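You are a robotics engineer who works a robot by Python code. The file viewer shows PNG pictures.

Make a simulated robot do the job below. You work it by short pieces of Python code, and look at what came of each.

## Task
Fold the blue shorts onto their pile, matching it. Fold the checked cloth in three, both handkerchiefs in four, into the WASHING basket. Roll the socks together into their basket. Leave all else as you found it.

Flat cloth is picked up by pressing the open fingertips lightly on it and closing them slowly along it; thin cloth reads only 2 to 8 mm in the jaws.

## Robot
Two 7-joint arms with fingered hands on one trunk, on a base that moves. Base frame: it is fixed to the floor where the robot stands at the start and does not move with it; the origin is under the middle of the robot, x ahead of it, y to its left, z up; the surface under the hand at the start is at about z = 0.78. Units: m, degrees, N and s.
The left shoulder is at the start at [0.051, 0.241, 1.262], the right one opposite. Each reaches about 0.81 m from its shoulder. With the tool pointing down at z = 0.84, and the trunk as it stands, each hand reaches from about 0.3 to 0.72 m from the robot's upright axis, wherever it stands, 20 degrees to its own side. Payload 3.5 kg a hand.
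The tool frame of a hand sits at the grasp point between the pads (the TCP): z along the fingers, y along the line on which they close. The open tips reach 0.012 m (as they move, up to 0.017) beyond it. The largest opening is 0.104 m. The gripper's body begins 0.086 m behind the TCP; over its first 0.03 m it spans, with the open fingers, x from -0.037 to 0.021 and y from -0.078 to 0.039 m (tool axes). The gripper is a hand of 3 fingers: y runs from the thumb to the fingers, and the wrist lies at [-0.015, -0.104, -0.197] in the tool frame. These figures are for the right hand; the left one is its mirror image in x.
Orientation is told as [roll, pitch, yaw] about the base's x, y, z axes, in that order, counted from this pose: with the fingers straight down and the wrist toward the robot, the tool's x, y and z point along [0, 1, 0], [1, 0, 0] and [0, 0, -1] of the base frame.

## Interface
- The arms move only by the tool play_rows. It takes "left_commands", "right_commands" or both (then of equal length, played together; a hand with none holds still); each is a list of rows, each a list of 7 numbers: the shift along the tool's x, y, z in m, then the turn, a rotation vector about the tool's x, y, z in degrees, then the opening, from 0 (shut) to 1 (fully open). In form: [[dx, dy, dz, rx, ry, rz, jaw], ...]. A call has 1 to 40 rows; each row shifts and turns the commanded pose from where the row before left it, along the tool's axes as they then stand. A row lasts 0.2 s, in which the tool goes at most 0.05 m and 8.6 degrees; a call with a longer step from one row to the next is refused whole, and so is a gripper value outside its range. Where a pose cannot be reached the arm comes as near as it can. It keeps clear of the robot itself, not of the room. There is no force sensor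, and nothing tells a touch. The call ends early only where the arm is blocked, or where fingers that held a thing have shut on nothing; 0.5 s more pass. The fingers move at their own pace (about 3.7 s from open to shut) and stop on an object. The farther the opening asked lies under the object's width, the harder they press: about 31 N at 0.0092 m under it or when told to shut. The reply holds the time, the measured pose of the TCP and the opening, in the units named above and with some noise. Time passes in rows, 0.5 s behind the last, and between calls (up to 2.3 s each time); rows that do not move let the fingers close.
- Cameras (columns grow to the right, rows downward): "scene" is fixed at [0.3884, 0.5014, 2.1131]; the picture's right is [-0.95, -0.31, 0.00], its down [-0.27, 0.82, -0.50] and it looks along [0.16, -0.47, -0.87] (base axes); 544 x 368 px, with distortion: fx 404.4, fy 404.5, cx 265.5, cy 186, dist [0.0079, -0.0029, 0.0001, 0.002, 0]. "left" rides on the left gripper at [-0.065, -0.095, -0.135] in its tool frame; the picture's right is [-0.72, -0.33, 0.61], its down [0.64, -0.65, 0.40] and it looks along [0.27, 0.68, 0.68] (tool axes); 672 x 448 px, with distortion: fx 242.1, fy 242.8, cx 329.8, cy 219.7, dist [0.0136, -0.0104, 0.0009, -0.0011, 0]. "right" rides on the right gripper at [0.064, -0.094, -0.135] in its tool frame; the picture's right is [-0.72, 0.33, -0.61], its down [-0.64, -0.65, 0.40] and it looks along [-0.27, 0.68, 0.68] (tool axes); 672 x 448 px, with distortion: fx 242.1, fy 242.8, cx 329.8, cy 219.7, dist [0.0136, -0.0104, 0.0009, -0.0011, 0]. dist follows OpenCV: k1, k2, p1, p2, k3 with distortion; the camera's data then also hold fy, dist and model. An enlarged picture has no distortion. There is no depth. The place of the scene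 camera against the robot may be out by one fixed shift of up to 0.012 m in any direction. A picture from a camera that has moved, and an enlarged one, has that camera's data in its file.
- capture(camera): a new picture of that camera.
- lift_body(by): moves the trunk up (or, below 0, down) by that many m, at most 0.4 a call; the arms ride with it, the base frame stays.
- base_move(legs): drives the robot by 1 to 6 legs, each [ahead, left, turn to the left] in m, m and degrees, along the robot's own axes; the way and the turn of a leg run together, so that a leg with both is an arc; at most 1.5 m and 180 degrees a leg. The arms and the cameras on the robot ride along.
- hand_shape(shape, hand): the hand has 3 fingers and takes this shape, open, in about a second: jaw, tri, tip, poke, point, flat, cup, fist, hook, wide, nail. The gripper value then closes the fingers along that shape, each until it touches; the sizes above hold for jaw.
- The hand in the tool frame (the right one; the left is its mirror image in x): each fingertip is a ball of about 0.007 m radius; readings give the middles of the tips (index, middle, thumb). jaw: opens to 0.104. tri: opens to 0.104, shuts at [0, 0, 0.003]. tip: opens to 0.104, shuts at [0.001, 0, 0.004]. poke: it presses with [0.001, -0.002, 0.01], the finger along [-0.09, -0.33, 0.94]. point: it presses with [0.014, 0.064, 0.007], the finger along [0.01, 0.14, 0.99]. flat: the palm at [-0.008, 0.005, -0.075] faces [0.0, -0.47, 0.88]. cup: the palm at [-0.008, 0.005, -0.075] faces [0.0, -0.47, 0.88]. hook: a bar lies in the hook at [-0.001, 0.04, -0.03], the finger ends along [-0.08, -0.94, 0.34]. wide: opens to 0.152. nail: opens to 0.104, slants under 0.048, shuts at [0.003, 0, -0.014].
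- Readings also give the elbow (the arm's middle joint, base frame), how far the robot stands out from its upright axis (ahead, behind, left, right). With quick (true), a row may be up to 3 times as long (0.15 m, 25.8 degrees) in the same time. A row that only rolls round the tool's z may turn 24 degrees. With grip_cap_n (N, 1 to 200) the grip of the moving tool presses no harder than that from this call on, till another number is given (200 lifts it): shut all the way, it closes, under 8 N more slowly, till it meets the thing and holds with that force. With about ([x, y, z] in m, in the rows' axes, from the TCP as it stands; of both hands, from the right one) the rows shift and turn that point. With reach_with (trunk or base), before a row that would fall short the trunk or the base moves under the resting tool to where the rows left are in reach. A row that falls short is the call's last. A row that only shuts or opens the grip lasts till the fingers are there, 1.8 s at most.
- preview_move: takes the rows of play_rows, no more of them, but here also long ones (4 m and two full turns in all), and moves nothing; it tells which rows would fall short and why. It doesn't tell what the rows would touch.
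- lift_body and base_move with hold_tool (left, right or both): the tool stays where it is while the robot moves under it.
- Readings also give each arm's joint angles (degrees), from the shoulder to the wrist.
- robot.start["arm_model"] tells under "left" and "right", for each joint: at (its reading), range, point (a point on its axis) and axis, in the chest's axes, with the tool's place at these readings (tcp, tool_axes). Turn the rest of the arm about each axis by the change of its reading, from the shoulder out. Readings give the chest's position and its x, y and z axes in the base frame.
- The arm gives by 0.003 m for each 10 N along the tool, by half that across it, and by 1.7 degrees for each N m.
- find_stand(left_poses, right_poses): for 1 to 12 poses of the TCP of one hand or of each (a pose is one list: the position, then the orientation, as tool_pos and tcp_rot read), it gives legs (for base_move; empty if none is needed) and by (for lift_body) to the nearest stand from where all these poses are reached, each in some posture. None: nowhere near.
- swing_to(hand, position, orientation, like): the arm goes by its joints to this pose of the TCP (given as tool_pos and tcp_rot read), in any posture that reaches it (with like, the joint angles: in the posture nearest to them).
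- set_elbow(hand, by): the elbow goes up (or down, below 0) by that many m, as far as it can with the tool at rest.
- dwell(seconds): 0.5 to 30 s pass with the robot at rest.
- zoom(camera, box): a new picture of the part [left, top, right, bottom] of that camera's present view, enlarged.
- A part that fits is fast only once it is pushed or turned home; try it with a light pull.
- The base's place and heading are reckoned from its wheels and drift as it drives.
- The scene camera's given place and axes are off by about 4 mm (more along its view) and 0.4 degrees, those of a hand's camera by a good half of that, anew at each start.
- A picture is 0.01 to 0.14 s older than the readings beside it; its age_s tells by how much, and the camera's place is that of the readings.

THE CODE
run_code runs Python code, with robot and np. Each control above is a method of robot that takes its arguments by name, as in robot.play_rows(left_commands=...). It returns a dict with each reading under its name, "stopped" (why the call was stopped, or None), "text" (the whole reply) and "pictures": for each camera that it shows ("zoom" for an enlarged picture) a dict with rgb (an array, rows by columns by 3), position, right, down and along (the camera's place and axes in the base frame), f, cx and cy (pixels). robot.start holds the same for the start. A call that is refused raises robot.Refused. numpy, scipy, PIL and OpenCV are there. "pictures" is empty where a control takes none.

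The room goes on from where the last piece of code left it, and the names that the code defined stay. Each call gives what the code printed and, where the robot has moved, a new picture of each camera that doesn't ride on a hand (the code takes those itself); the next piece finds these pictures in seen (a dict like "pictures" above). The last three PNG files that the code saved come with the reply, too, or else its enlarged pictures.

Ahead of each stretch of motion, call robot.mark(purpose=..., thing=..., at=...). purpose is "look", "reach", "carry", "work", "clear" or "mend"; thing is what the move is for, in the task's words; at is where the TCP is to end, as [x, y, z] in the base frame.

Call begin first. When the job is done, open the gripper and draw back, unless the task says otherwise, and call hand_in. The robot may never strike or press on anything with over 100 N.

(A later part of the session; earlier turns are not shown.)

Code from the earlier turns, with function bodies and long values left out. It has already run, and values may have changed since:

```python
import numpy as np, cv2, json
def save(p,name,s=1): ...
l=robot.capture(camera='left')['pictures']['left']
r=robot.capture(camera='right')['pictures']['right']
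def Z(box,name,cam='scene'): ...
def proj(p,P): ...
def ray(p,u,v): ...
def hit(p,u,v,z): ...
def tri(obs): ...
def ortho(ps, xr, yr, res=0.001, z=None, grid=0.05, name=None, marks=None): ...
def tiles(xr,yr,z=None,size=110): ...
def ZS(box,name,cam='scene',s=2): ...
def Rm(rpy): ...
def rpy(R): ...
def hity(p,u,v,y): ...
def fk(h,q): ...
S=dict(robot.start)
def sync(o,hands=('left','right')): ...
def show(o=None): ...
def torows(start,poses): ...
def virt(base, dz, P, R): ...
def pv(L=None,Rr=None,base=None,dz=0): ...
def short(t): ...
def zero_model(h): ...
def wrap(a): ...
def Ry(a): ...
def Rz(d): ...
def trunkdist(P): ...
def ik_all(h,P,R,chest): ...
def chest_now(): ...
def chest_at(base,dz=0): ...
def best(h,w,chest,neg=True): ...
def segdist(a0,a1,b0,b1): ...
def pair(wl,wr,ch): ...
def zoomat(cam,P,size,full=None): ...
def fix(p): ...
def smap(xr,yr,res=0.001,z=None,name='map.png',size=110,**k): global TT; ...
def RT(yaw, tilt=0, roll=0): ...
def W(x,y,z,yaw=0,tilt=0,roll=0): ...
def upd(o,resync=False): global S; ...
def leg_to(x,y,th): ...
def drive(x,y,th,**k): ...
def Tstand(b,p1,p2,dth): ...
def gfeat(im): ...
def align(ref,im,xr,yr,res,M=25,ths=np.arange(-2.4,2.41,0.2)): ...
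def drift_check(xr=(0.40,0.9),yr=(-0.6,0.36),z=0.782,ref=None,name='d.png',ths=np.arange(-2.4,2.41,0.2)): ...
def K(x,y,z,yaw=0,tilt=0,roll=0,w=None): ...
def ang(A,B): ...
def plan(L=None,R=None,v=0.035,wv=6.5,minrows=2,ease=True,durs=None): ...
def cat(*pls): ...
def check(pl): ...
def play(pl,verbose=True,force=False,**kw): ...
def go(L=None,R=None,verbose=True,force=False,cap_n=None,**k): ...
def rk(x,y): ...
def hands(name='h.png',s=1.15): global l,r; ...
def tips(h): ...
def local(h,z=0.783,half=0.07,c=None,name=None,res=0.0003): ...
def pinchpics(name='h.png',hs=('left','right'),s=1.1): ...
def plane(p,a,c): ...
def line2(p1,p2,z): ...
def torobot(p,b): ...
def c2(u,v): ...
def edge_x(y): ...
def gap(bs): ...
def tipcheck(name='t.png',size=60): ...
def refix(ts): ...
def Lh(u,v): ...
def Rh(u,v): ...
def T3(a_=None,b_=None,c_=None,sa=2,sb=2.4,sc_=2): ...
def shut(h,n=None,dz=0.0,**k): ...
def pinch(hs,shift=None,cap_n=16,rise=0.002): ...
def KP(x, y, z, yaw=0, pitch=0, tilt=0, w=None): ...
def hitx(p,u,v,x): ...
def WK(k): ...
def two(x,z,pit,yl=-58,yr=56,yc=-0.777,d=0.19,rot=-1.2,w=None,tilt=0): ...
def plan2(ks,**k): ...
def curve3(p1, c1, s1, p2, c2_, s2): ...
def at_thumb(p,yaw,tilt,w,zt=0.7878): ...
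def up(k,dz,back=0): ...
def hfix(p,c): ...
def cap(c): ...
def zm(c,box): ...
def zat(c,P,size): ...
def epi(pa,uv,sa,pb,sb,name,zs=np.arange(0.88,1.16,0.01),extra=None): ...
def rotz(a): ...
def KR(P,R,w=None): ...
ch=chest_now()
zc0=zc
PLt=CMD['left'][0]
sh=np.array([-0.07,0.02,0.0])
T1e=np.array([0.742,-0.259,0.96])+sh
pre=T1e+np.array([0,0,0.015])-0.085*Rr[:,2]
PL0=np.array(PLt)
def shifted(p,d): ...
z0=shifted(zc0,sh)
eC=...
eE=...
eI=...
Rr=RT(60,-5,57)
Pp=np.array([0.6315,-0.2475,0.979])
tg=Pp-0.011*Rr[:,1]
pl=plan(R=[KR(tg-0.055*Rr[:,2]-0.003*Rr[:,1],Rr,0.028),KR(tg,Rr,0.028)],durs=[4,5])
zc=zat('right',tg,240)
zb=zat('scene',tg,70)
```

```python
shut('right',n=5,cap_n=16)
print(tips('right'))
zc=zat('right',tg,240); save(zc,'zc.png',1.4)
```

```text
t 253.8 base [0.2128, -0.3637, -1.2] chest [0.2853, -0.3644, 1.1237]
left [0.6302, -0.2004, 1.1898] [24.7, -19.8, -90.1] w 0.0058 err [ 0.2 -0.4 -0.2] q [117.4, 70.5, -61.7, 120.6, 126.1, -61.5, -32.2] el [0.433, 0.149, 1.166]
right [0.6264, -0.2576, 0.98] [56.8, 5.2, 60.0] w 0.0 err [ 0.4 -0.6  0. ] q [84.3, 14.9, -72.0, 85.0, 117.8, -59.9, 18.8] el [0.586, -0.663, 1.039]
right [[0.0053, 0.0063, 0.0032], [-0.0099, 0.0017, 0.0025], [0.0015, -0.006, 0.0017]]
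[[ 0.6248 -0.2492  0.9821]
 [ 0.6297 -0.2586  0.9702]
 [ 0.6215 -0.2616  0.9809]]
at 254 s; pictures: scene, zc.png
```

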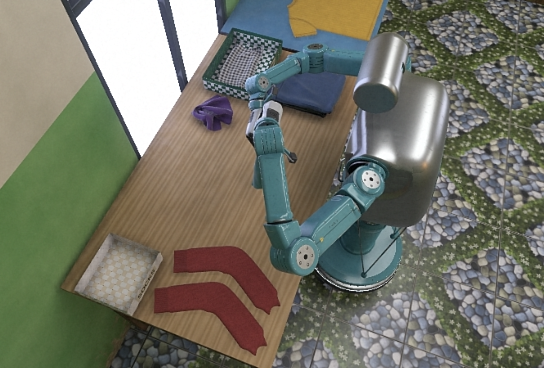

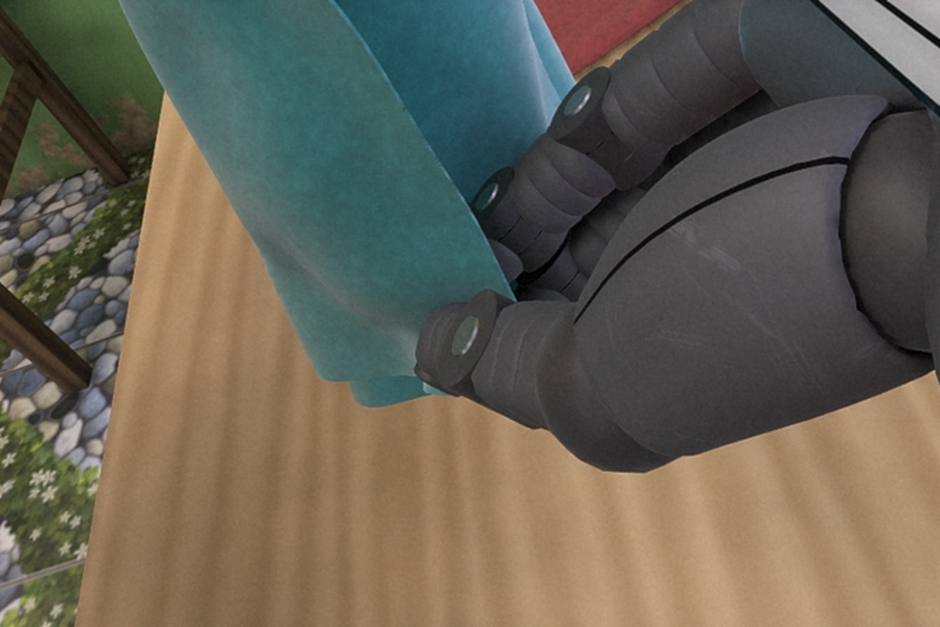

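```python
robot.mark(purpose='work',thing='teal handkerchief: spread it between the hands',at=[0.64,-0.355,1.11])
pl=plan(L=[K(0.64,-0.17,1.18,-58,20,15),K(0.64,-0.145,1.145,-28,20,6),K(0.64,-0.14,1.11,-5,20,0)],
        R=[K(0.64,-0.32,1.03,38,5,36),K(0.64,-0.345,1.075,18,14,16),K(0.64,-0.355,1.11,5,20,0)])
print(check(pl))
play(pl)
print(tips('left'),tips('right'))
hands()
zb=zat('scene',np.array([0.64,-0.25,1.0]),150); save(zb,'zb.png',2)
```

```text
(15, 'left hand would fall short: row 13, 14, 15 (row 13: joint 4 at its end (1 is at the shoulder); short by 0.004 m and 2.0 degrees; the last pose is in reach with the trunk moved by -0.05 m; with reach_with the robot looks for a place from which the rows are in reach)')
Traceback (most recent call last):
  File "code132", line 5, in <module>
    play(pl)
    ~~~~^^^^
  File "code16", line 43, in play
    if 'every row is in reach' not in t and not force: raise RuntimeError('preview: '+t)
                                                       ^^^^^^^^^^^^^^^^^^^^^^^^^^^^^^^^^
RuntimeError: preview: left hand would fall short: row 13, 14, 15 (row 13: joint 4 at its end (1 is at the shoulder); short by 0.004 m and 2.0 degrees; the last pose is in reach with the trunk moved by -0.05 m; with reach_with the robot looks for a place from which the rows are in reach)
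at 254 s; pictures: scene
```

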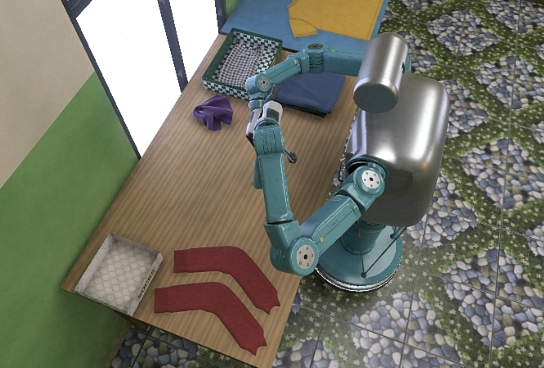

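```python
pl=plan(L=[K(0.655,-0.18,1.18,-58,18,15),K(0.68,-0.165,1.14,-28,16,6),K(0.69,-0.17,1.10,-5,15,0)],
        R=[K(0.655,-0.33,1.03,38,5,36),K(0.68,-0.365,1.07,18,12,16),K(0.69,-0.385,1.10,5,15,0)])
print(check(pl))
play(pl)
print(tips('left'),tips('right'))
hands()
zb=zat('scene',np.array([0.69,-0.28,1.0]),150); save(zb,'zb.png',2)
```

```text
(15, 'every row is in reach')
t 257.9 base [0.2128, -0.3636, -1.2] chest [0.2856, -0.3644, 1.1227]
left [0.69, -0.1702, 1.0996] [0.2, -14.9, -5.1] w 0.0058 err [-0.  -0.2 -0.4] q [124.9, 60.3, -79.9, 135.8, 70.3, -86.8, 71.9] el [0.474, 0.12, 1.192]
right [0.6901, -0.3853, 1.1001] [-0.2, -14.7, 5.3] w 0.0 err [ 0.1 -0.3  0.1] q [129.4, 21.1, -86.1, 119.9, 67.6, -91.8, 92.5] el [0.555, -0.693, 1.256]
[[ 0.6999 -0.1773  1.0994]
 [ 0.6975 -0.1593  1.0997]
 [ 0.688  -0.1699  1.0983]] [[ 0.6959 -0.3775  1.0987]
 [ 0.6911 -0.3955  1.0982]
 [ 0.6861 -0.3832  1.0975]]
at 259 s; pictures: scene, h.png, zb.png
```

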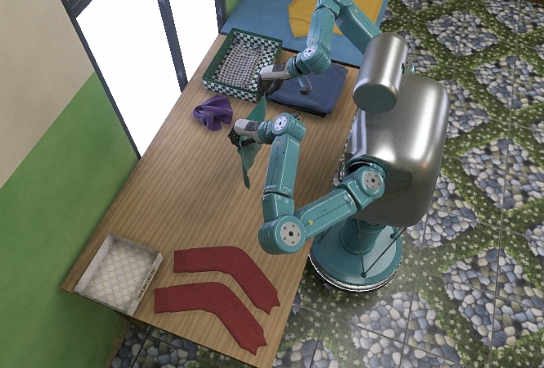

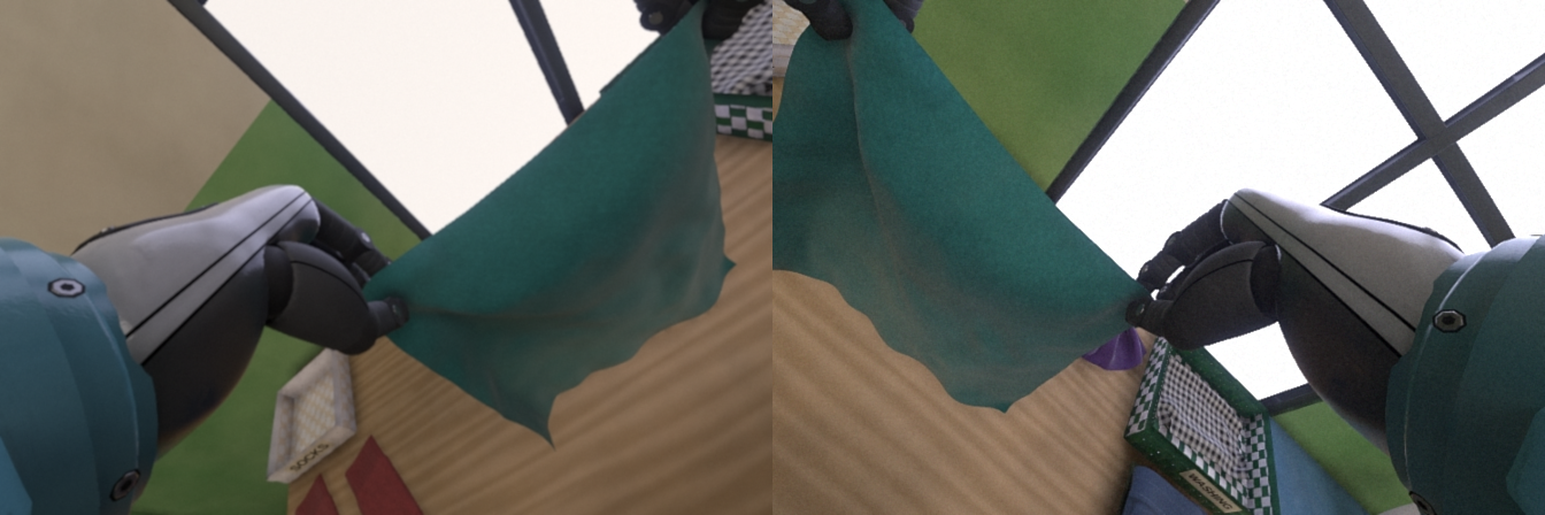

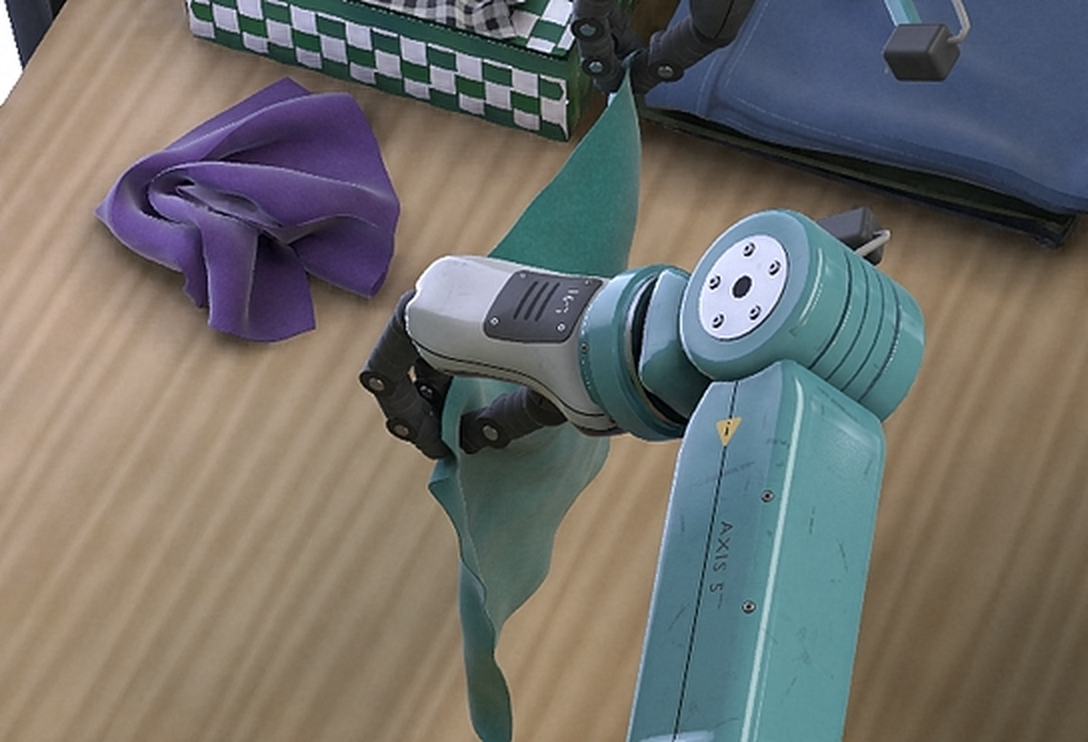

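```python
za=zm('left',[300,150,672,398]); save(za,'za.png',2)
zc=zm('right',[0,130,372,378]); save(zc,'zc.png',2)
zb=zat('scene',np.array([0.69,-0.385,1.09]),45); save(zb,'zb.png',1.6)
print('R low',tri([(l,735/1.15,263/1.15),(r,(1006-773)/1.15,412/1.15)]))
s=zat('scene',np.array([0.67,-0.13,0.87]),60); print('L low',hit(l,553/1.15,447/1.15,0.85),hit(l,553/1.15,447/1.15,0.86))
print(S['left'].keys() if 'left' in S else S.keys())
```

```text
R low (array([ 0.7028, -0.3982,  0.8526]), [np.float64(0.0007272995128994052), np.float64(0.0007272995128995168)])
L low [ 0.6687 -0.1562  0.85  ] [ 0.6656 -0.158   0.86  ]
dict_keys(['stopped', 'text', 't', 'left_tool_pos', 'left_tcp_rot', 'left_grip_width', 'left_shape', 'left_fingertips', 'left_joint angles', 'left_elbow', 'right_tool_pos', 'right_tcp_rot', 'right_grip_width', 'right_shape', 'right_fingertips', 'right_joint angles', 'right_elbow', "left joints allow a turn about the tool's z of", "right joints allow a turn about the tool's z of", 'trunk travel left (down, up)', 'robot x, y, heading', 'stands out', 'chest position', 'chest axes'])
at 259 s; pictures: za.png, zc.png, zb.png
```

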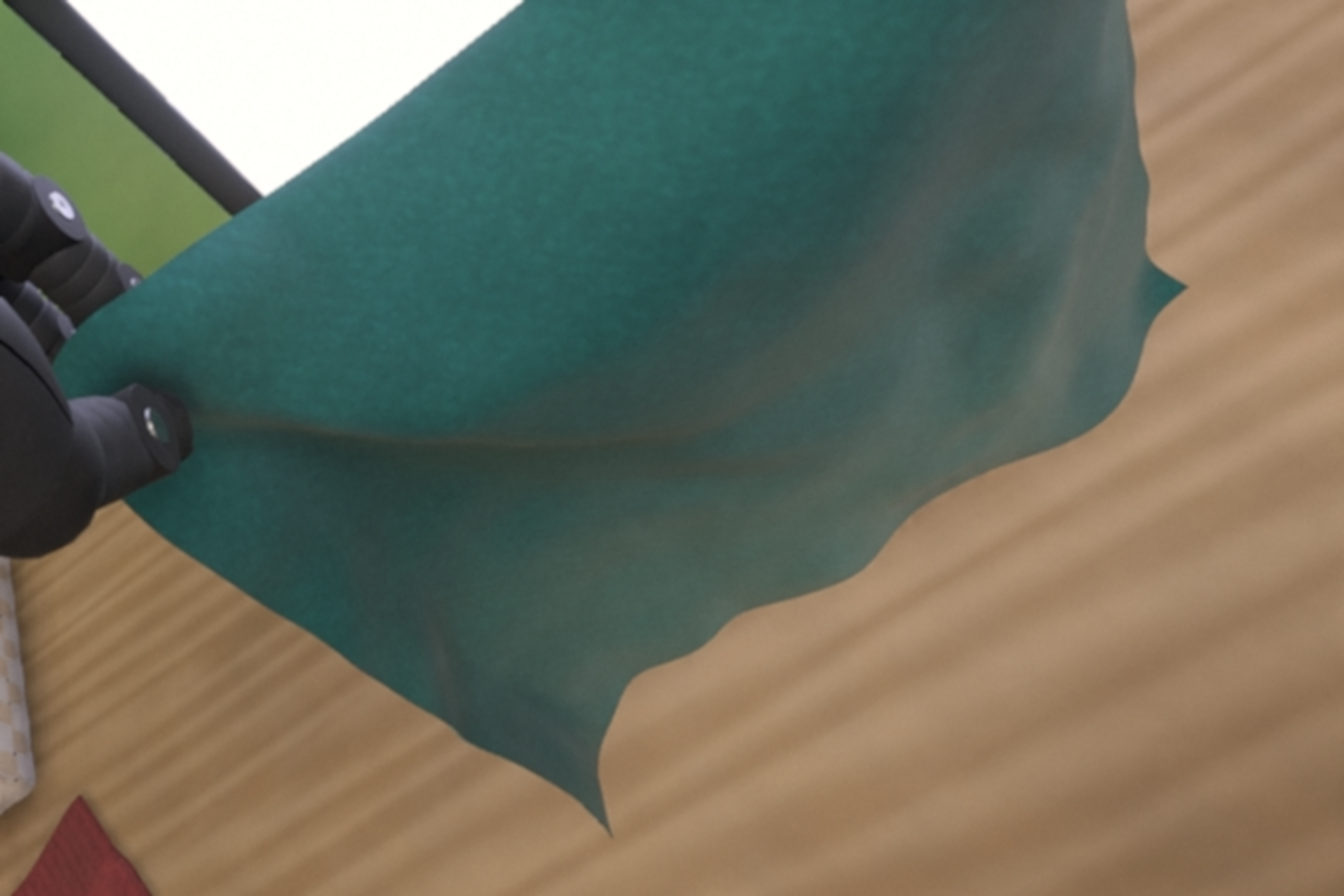

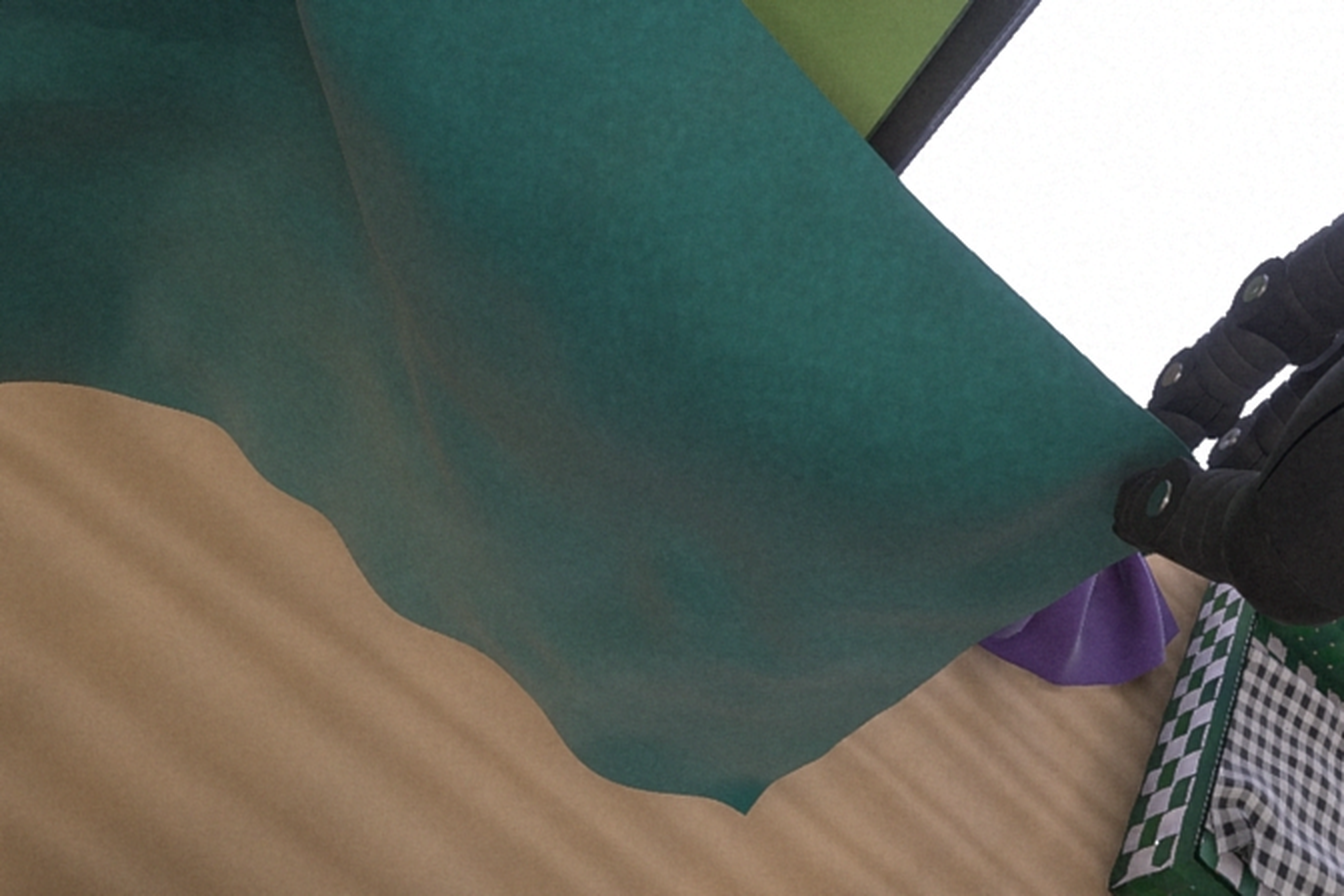

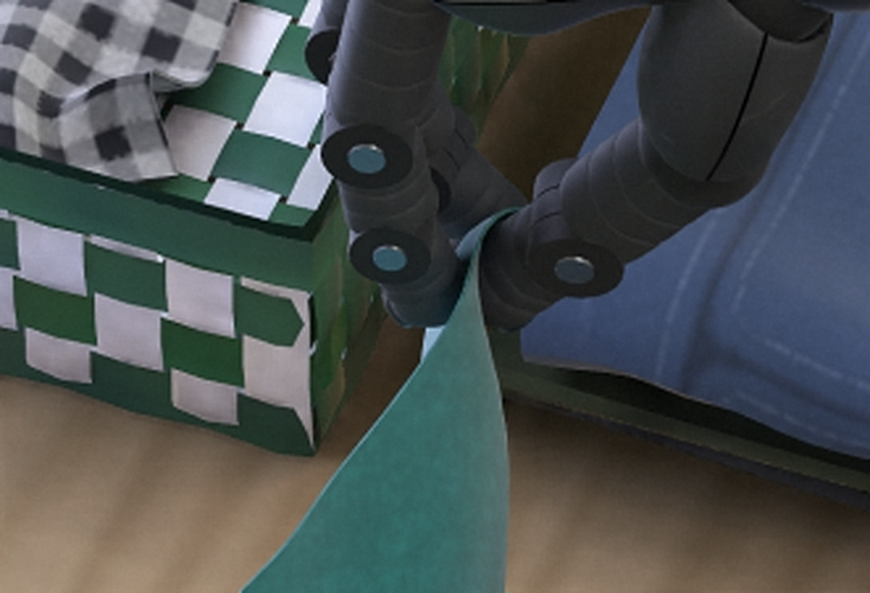

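```python
def both(ks,yc,d,yl=-5,yr=5,w=None):
    L=[K(x,yc+d/2,z,yl,t,w=w) for x,z,t in ks]; R=[K(x,yc-d/2,z,yr,t,w=w) for x,z,t in ks]
    return L,R
robot.mark(purpose='work',thing='teal handkerchief: first fold',at=[0.67,-0.38,0.807])
L,R=both([(0.66,1.06,8),(0.665,1.025,5),(0.72,0.972,5),(0.795,0.905,5),(0.85,0.876,5),(0.80,0.88,18),(0.745,0.865,30)],-0.27,0.224)
pl=plan(L=L,R=R,v=0.028)
print(check(pl))
play(pl)
hands()
smap((0.58,0.92),(-0.47,-0.07),0.0004,0.783,'map.png')
```

```text
(18, 'every row is in reach')
t 263.2 base [0.2128, -0.3637, -1.2] chest [0.2854, -0.3643, 1.1233]
left [0.7444, -0.1574, 0.8652] [-0.1, -29.8, -4.9] w 0.0046 err [-0.6  0.6  0.2] q [81.8, 63.0, -99.8, 133.7, -6.2, -67.5, 95.2] el [0.467, 0.128, 1.059]
right [0.745, -0.3821, 0.8657] [0.1, -29.9, 5.2] w 0.0 err [ 0.  -0.1  0.7] q [97.9, 16.5, -114.1, 118.0, 8.8, -89.5, 112.0] el [0.593, -0.672, 1.088]
at 263 s; pictures: scene, h.png, map.png
```

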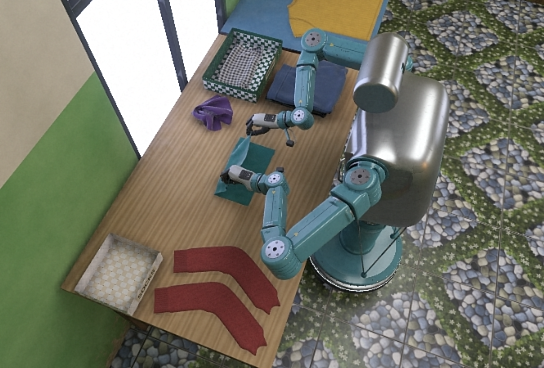

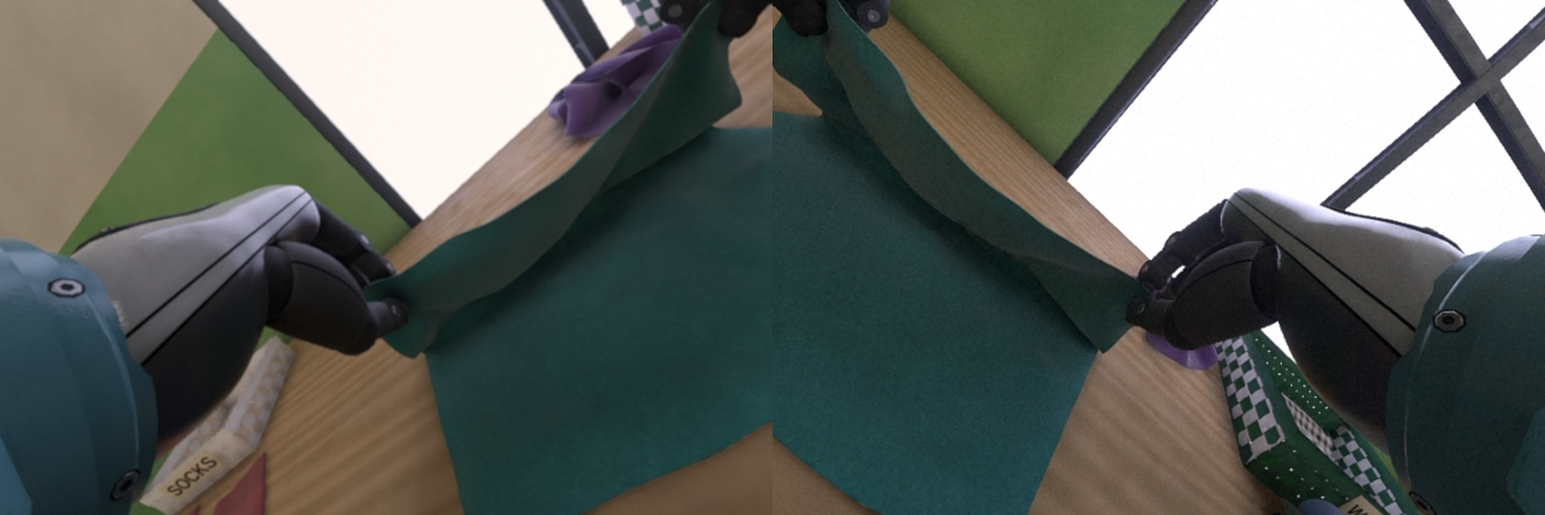

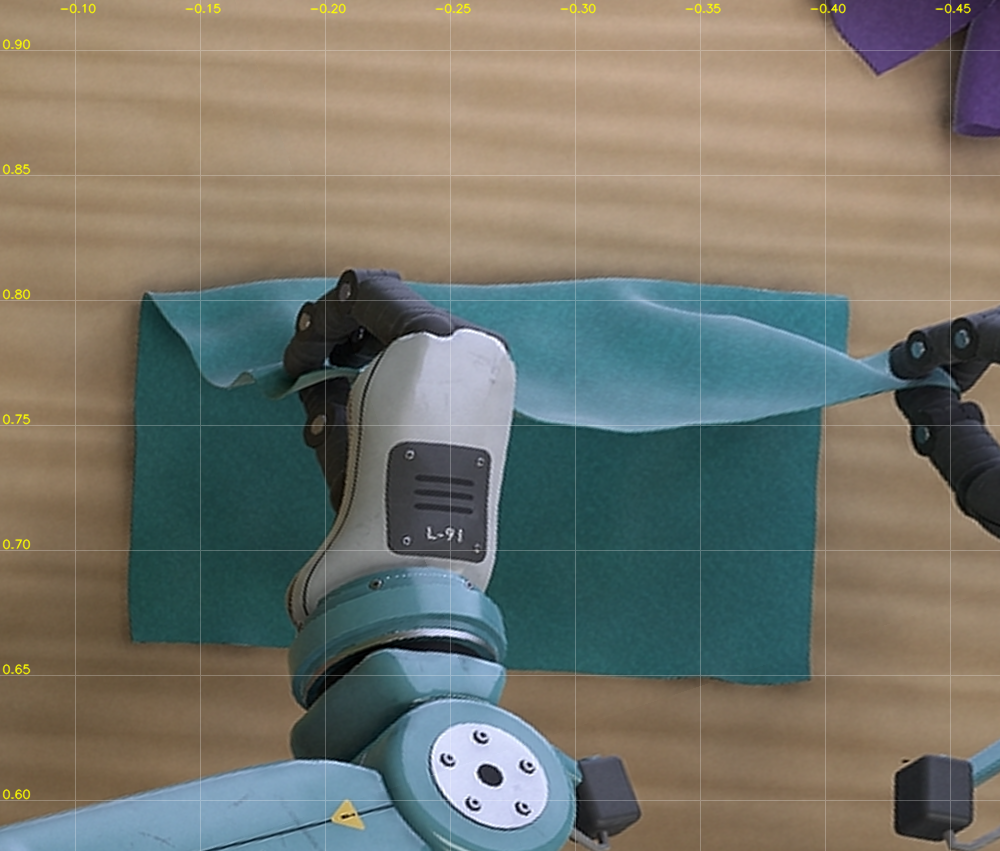

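```python
pl=plan(L=[K(0.712,-0.151,0.838,-6,38),K(0.692,-0.148,0.808,-6,45)],R=[K(0.70,-0.381,0.84,2,38),K(0.665,-0.381,0.808,0,45)],v=0.022)
print(check(pl))
play(pl)
hands()
smap((0.58,0.86),(-0.47,-0.07),0.0004,0.795,'map.png')
```

```text
(6, 'every row is in reach')
t 265.1 base [0.2128, -0.3637, -1.2] chest [0.2851, -0.3643, 1.1238]
left [0.6918, -0.1477, 0.8079] [0.4, -44.9, -6.1] w 0.0049 err [-0.2  0.3 -0.1] q [61.5, 63.0, -107.3, 129.6, -49.9, -75.0, 112.7] el [0.434, 0.129, 1.009]
right [0.6653, -0.3818, 0.8087] [-0.4, -44.9, 0.4] w 0.0 err [ 0.3 -0.8  0.7] q [73.6, 10.2, -120.2, 116.2, -25.4, -114.4, 110.3] el [0.558, -0.64, 0.965]
at 265 s; pictures: scene, h.png, map.png
```

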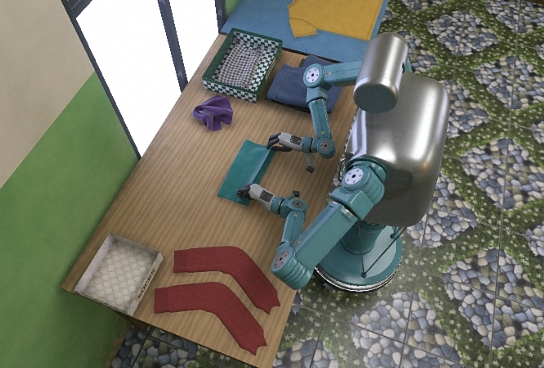

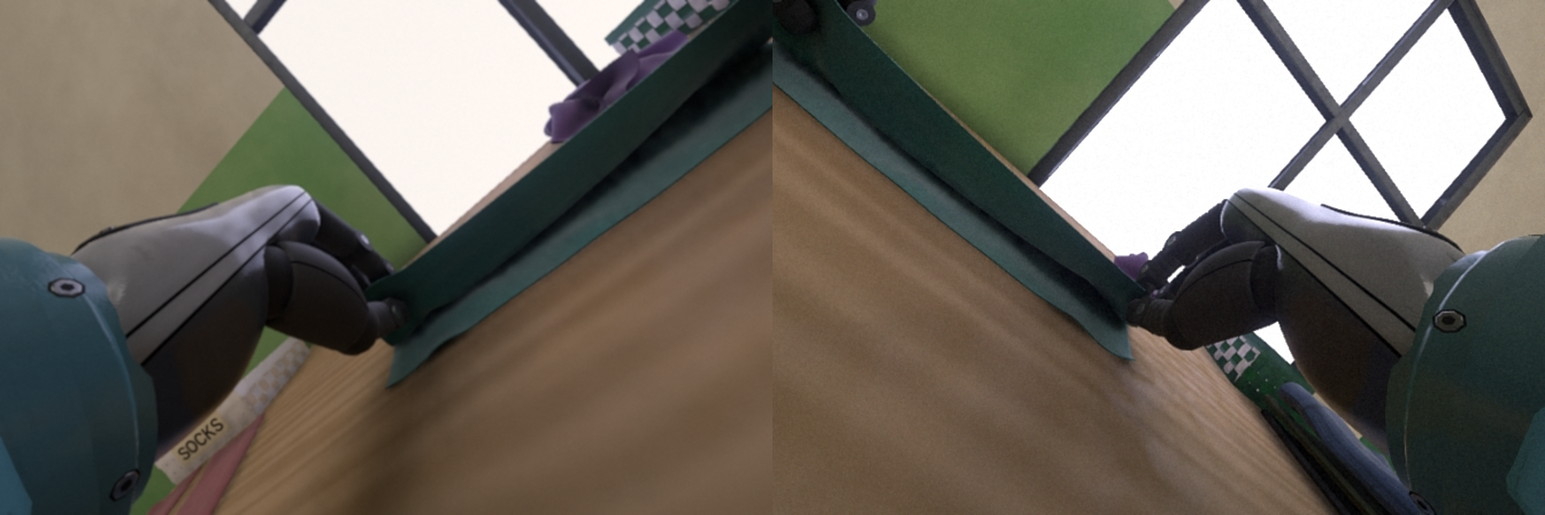

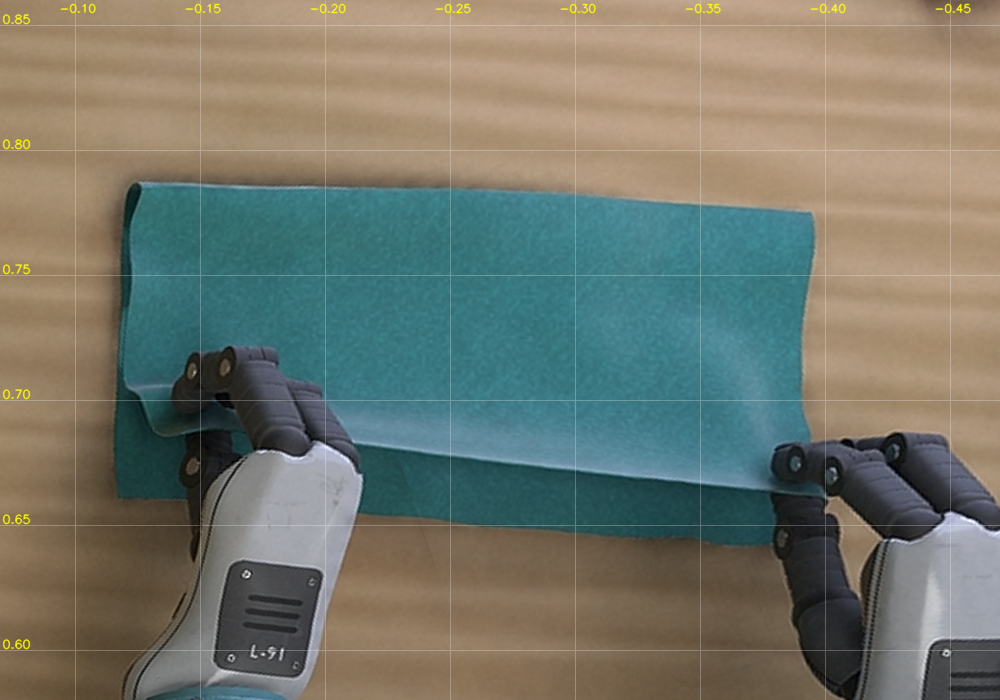

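```python
robot.mark(purpose='clear',thing='teal handkerchief',at=[0.62,-0.385,0.81])
pl=plan(L=[K(0.690,-0.148,0.808,-6,45,w=0.02),K(0.648,-0.146,0.806,-6,42,w=0.022)],R=[K(0.663,-0.381,0.808,0,45,w=0.02),K(0.632,-0.383,0.806,3,40,w=0.022)],durs=[4,3])
print(check(pl))
pl2=None
play(pl)
robot.mark(purpose='reach',thing='teal handkerchief: middle of the strip',at=[0.718,-0.258,0.79])
pl=plan(L=[K(0.645,-0.12,0.85,-20,32),K(0.70,-0.04,0.90,-55,20,w=0.04)],R=[K(0.635,-0.38,0.85,25,28,w=0.035),K(0.715,-0.275,0.86,87,4,w=0.052)])
print(check(pl))
play(pl)
hands()
smap((0.58,0.86),(-0.47,-0.07),0.0004,0.784,'map.png')
```

```text
(9, "right hand would fall short: row 9 (row 9: the arm would meet the robot's body; short by 0.005 m and 1.0 degrees; the last pose is in reach with the trunk moved by 0.05 m; with reach_with the robot looks for a place from which the rows are in reach)")
Traceback (most recent call last):
  File "code137", line 5, in <module>
    play(pl)
    ~~~~^^^^
  File "code16", line 43, in play
    if 'every row is in reach' not in t and not force: raise RuntimeError('preview: '+t)
                                                       ^^^^^^^^^^^^^^^^^^^^^^^^^^^^^^^^^
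RuntimeError: preview: right hand would fall short: row 9 (row 9: the arm would meet the robot's body; short by 0.005 m and 1.0 degrees; the last pose is in reach with the trunk moved by 0.05 m; with reach_with the robot looks for a place from which the rows are in reach)
at 265 s; pictures: scene
```

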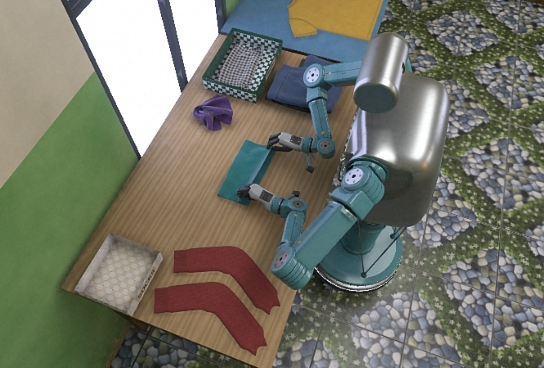

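```python
robot.mark(purpose='clear',thing='teal handkerchief',at=[0.635,-0.39,0.81])
pl=plan(L=[K(0.690,-0.148,0.808,-6,45,w=0.02),K(0.648,-0.146,0.806,-10,42,w=0.022)],R=[K(0.663,-0.381,0.808,3,43,w=0.02),K(0.637,-0.391,0.806,16,34,w=0.022)],durs=[4,3])
print(check(pl))
play(pl)
robot.mark(purpose='reach',thing='teal handkerchief: middle of the strip',at=[0.718,-0.258,0.79])
pl=plan(L=[K(0.645,-0.12,0.85,-20,32),K(0.70,-0.04,0.90,-55,20,w=0.04)],R=[K(0.64,-0.395,0.85,35,24,w=0.035),K(0.715,-0.275,0.86,87,4,w=0.052)])
print(check(pl))
play(pl)
hands()
smap((0.58,0.86),(-0.47,-0.07),0.0004,0.784,'map.png')
```

```text
(9, 'every row is in reach')
t 267.5 base [0.2128, -0.3637, -1.2] chest [0.2853, -0.3644, 1.1237]
left [0.6475, -0.1456, 0.8058] [0.1, -41.8, -9.9] w 0.0203 err [-0.5  0.4 -0.2] q [58.8, 69.0, -109.9, 135.6, -54.4, -72.0, 112.5] el [0.408, 0.145, 1.022]
right [0.637, -0.3928, 0.8068] [0.1, -34.1, 16.1] w 0.0203 err [ 0.  -1.8  0.8] q [70.8, 27.2, -113.2, 130.7, -26.2, -92.2, 98.3] el [0.531, -0.725, 0.966]
(14, 'every row is in reach')
t 271.1 base [0.2128, -0.3637, -1.2] chest [0.2854, -0.3645, 1.1235]
left [0.6999, -0.0402, 0.8998] [-0.1, -19.8, -54.9] w 0.0389 err [-0.1 -0.2 -0.2] q [-16.4, 119.9, -8.9, 107.7, 25.5, 31.6, 59.5] el [0.41, 0.137, 1.235]
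right [0.7147, -0.2767, 0.8599] [0.3, -3.8, 87.2] w 0.0502 err [-0.3 -1.7 -0.1] q [128.1, -8.8, -146.5, 80.6, 28.4, 25.1, 86.9] el [0.576, -0.55, 1.229]
at 271 s; pictures: scene, h.png, map.png
```

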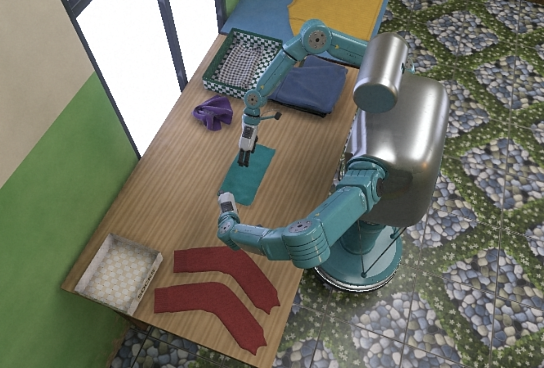

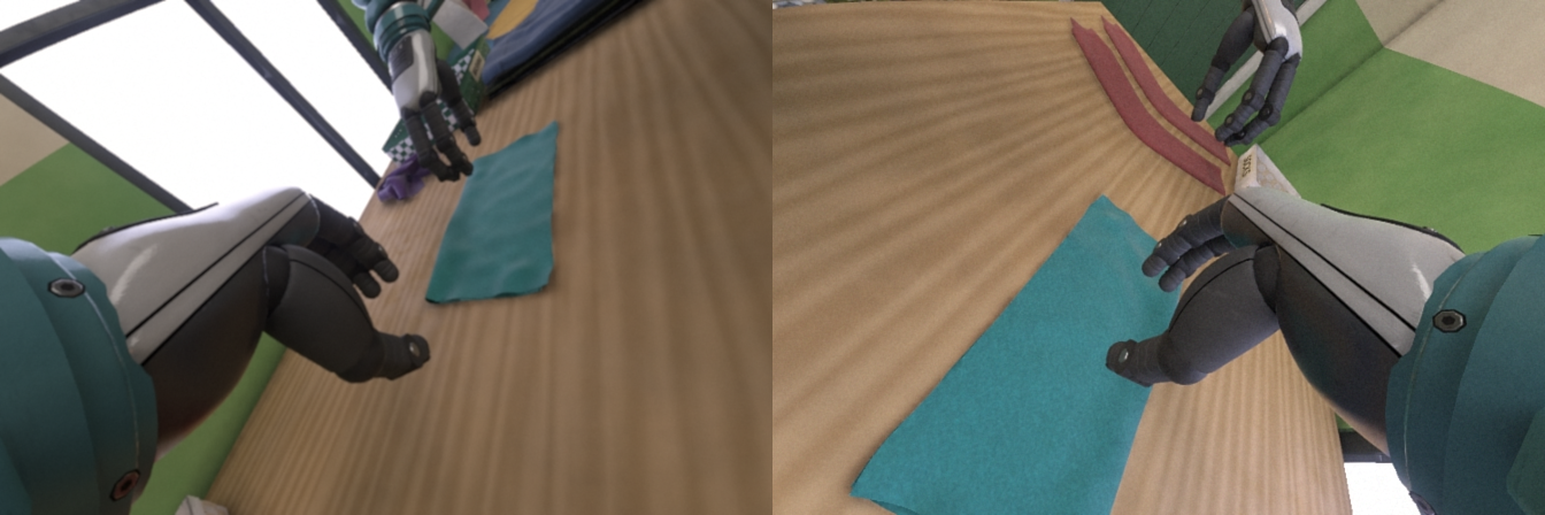

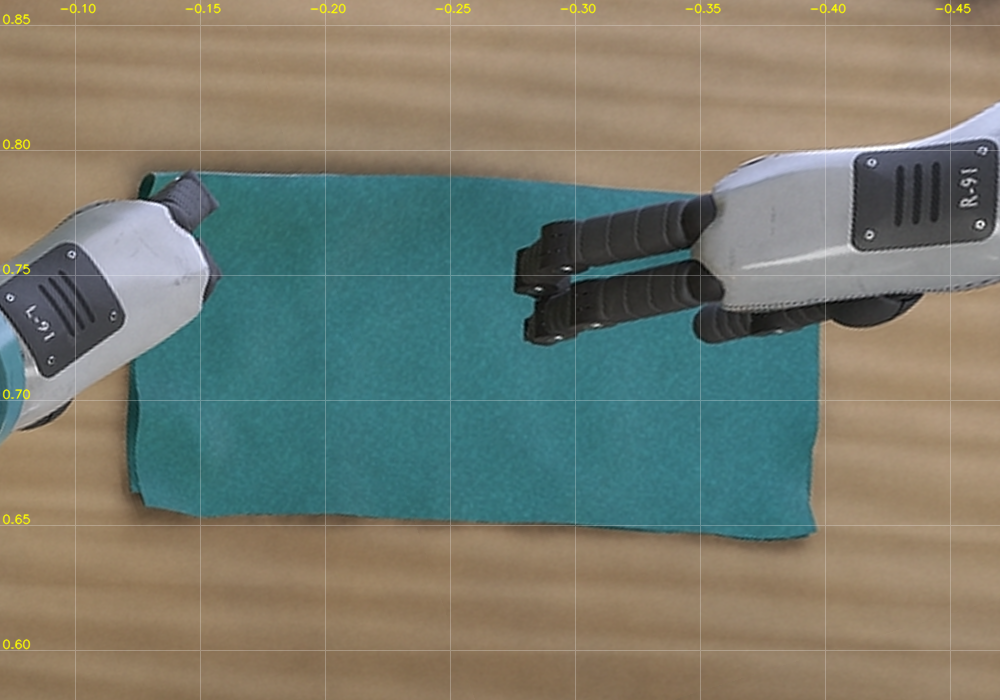

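```python
pl=plan(R=[K(0.719,-0.260,0.81,87,1.5),K(0.719,-0.260,0.7908,87,1.5)],durs=[3,3])
play(pl)
print(tips('right'))
pinch(['right'])
print(tips('right'))
za=zat('left',np.array([0.72,-0.26,0.80]),200); save(za,'za.png',1.6)
zc=zat('right',np.array([0.72,-0.26,0.79]),330); save(zc,'zc.png',1.6)
```

```text
t 273.2 base [0.2128, -0.3636, -1.2] chest [0.2851, -0.3645, 1.1234]
left [0.6996, -0.04, 0.8997] [-0.1, -19.8, -54.8] w 0.0389 err [-0.4 -0.  -0.3] q [-16.3, 119.8, -9.0, 107.8, 25.5, 31.4, 59.4] el [0.41, 0.137, 1.235]
right [0.7188, -0.2612, 0.7926] [-0.1, -1.2, 87.2] w 0.0508 err [-0.2 -1.2  1.8] q [114.5, -10.2, -142.1, 70.7, 4.4, 22.0, 102.9] el [0.592, -0.541, 1.162]
[[ 0.7138 -0.2275  0.7891]
 [ 0.7312 -0.2287  0.7885]
 [ 0.7164 -0.2948  0.789 ]]
t 277.4 base [0.2128, -0.3636, -1.2] chest [0.2851, -0.3644, 1.1241]
left [0.6996, -0.0399, 0.8998] [-0.1, -19.8, -54.8] w 0.0389 err [-0.4  0.1 -0.2] q [-16.4, 119.8, -8.9, 107.8, 25.5, 31.4, 59.4] el [0.41, 0.137, 1.235]
right [0.7187, -0.2614, 0.793] [-0.1, -1.3, 87.3] w 0.0058 err [-0.3 -1.4  0.2] q [113.8, -9.2, -140.7, 70.8, 0.6, 21.9, 105.2] el [0.593, -0.546, 1.16]
right [[0.0057, 0.0083, 0.003], [-0.0105, 0.0075, 0.0018], [0.0001, 0.0006, -0.0003]]
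[[ 0.7134 -0.2528  0.7902]
 [ 0.7295 -0.2544  0.7914]
 [ 0.7186 -0.2608  0.7933]]
at 279 s; pictures: scene, za.png, zc.png
```

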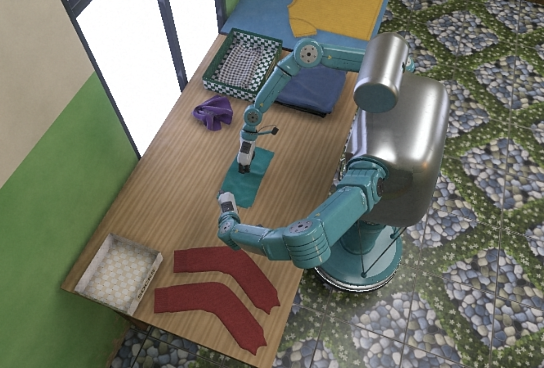

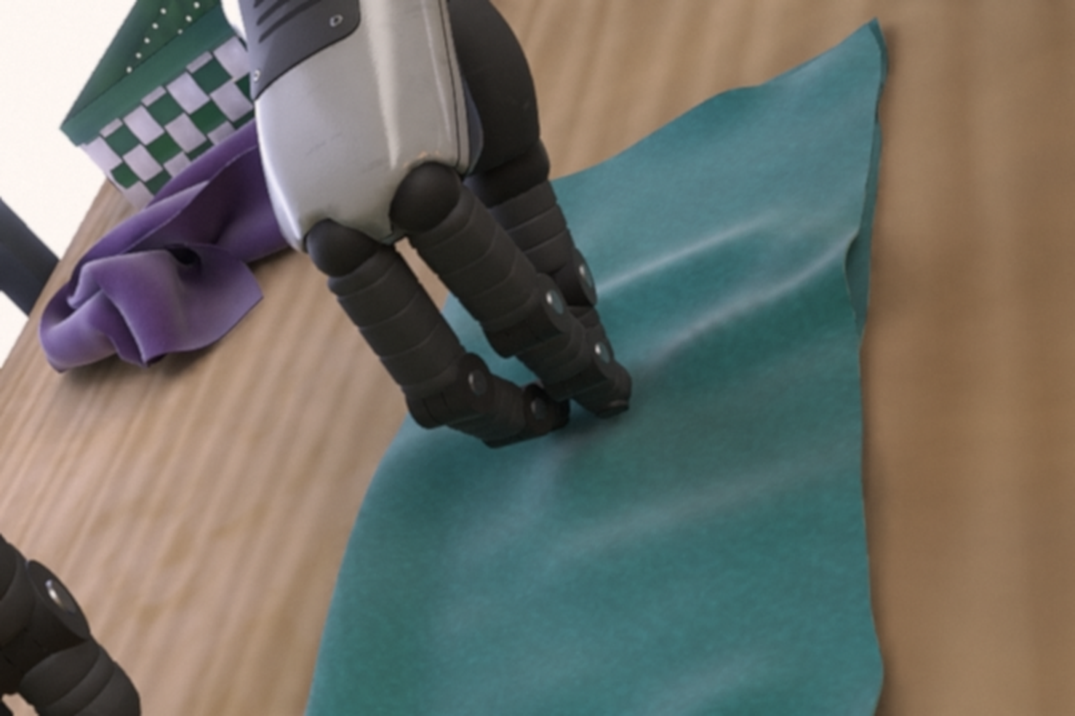

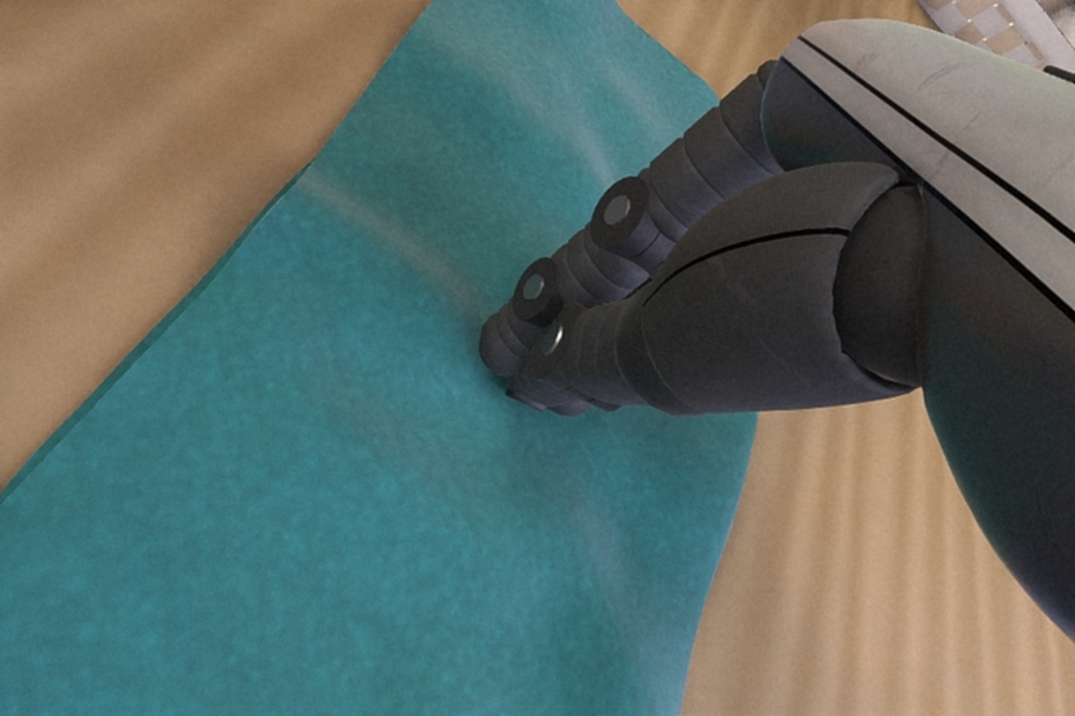

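```python
smap((0.58,0.86),(-0.47,-0.07),0.0004,0.784,'map.png')
hands()
```

```text
at 282 s; pictures: map.png, h.png
```

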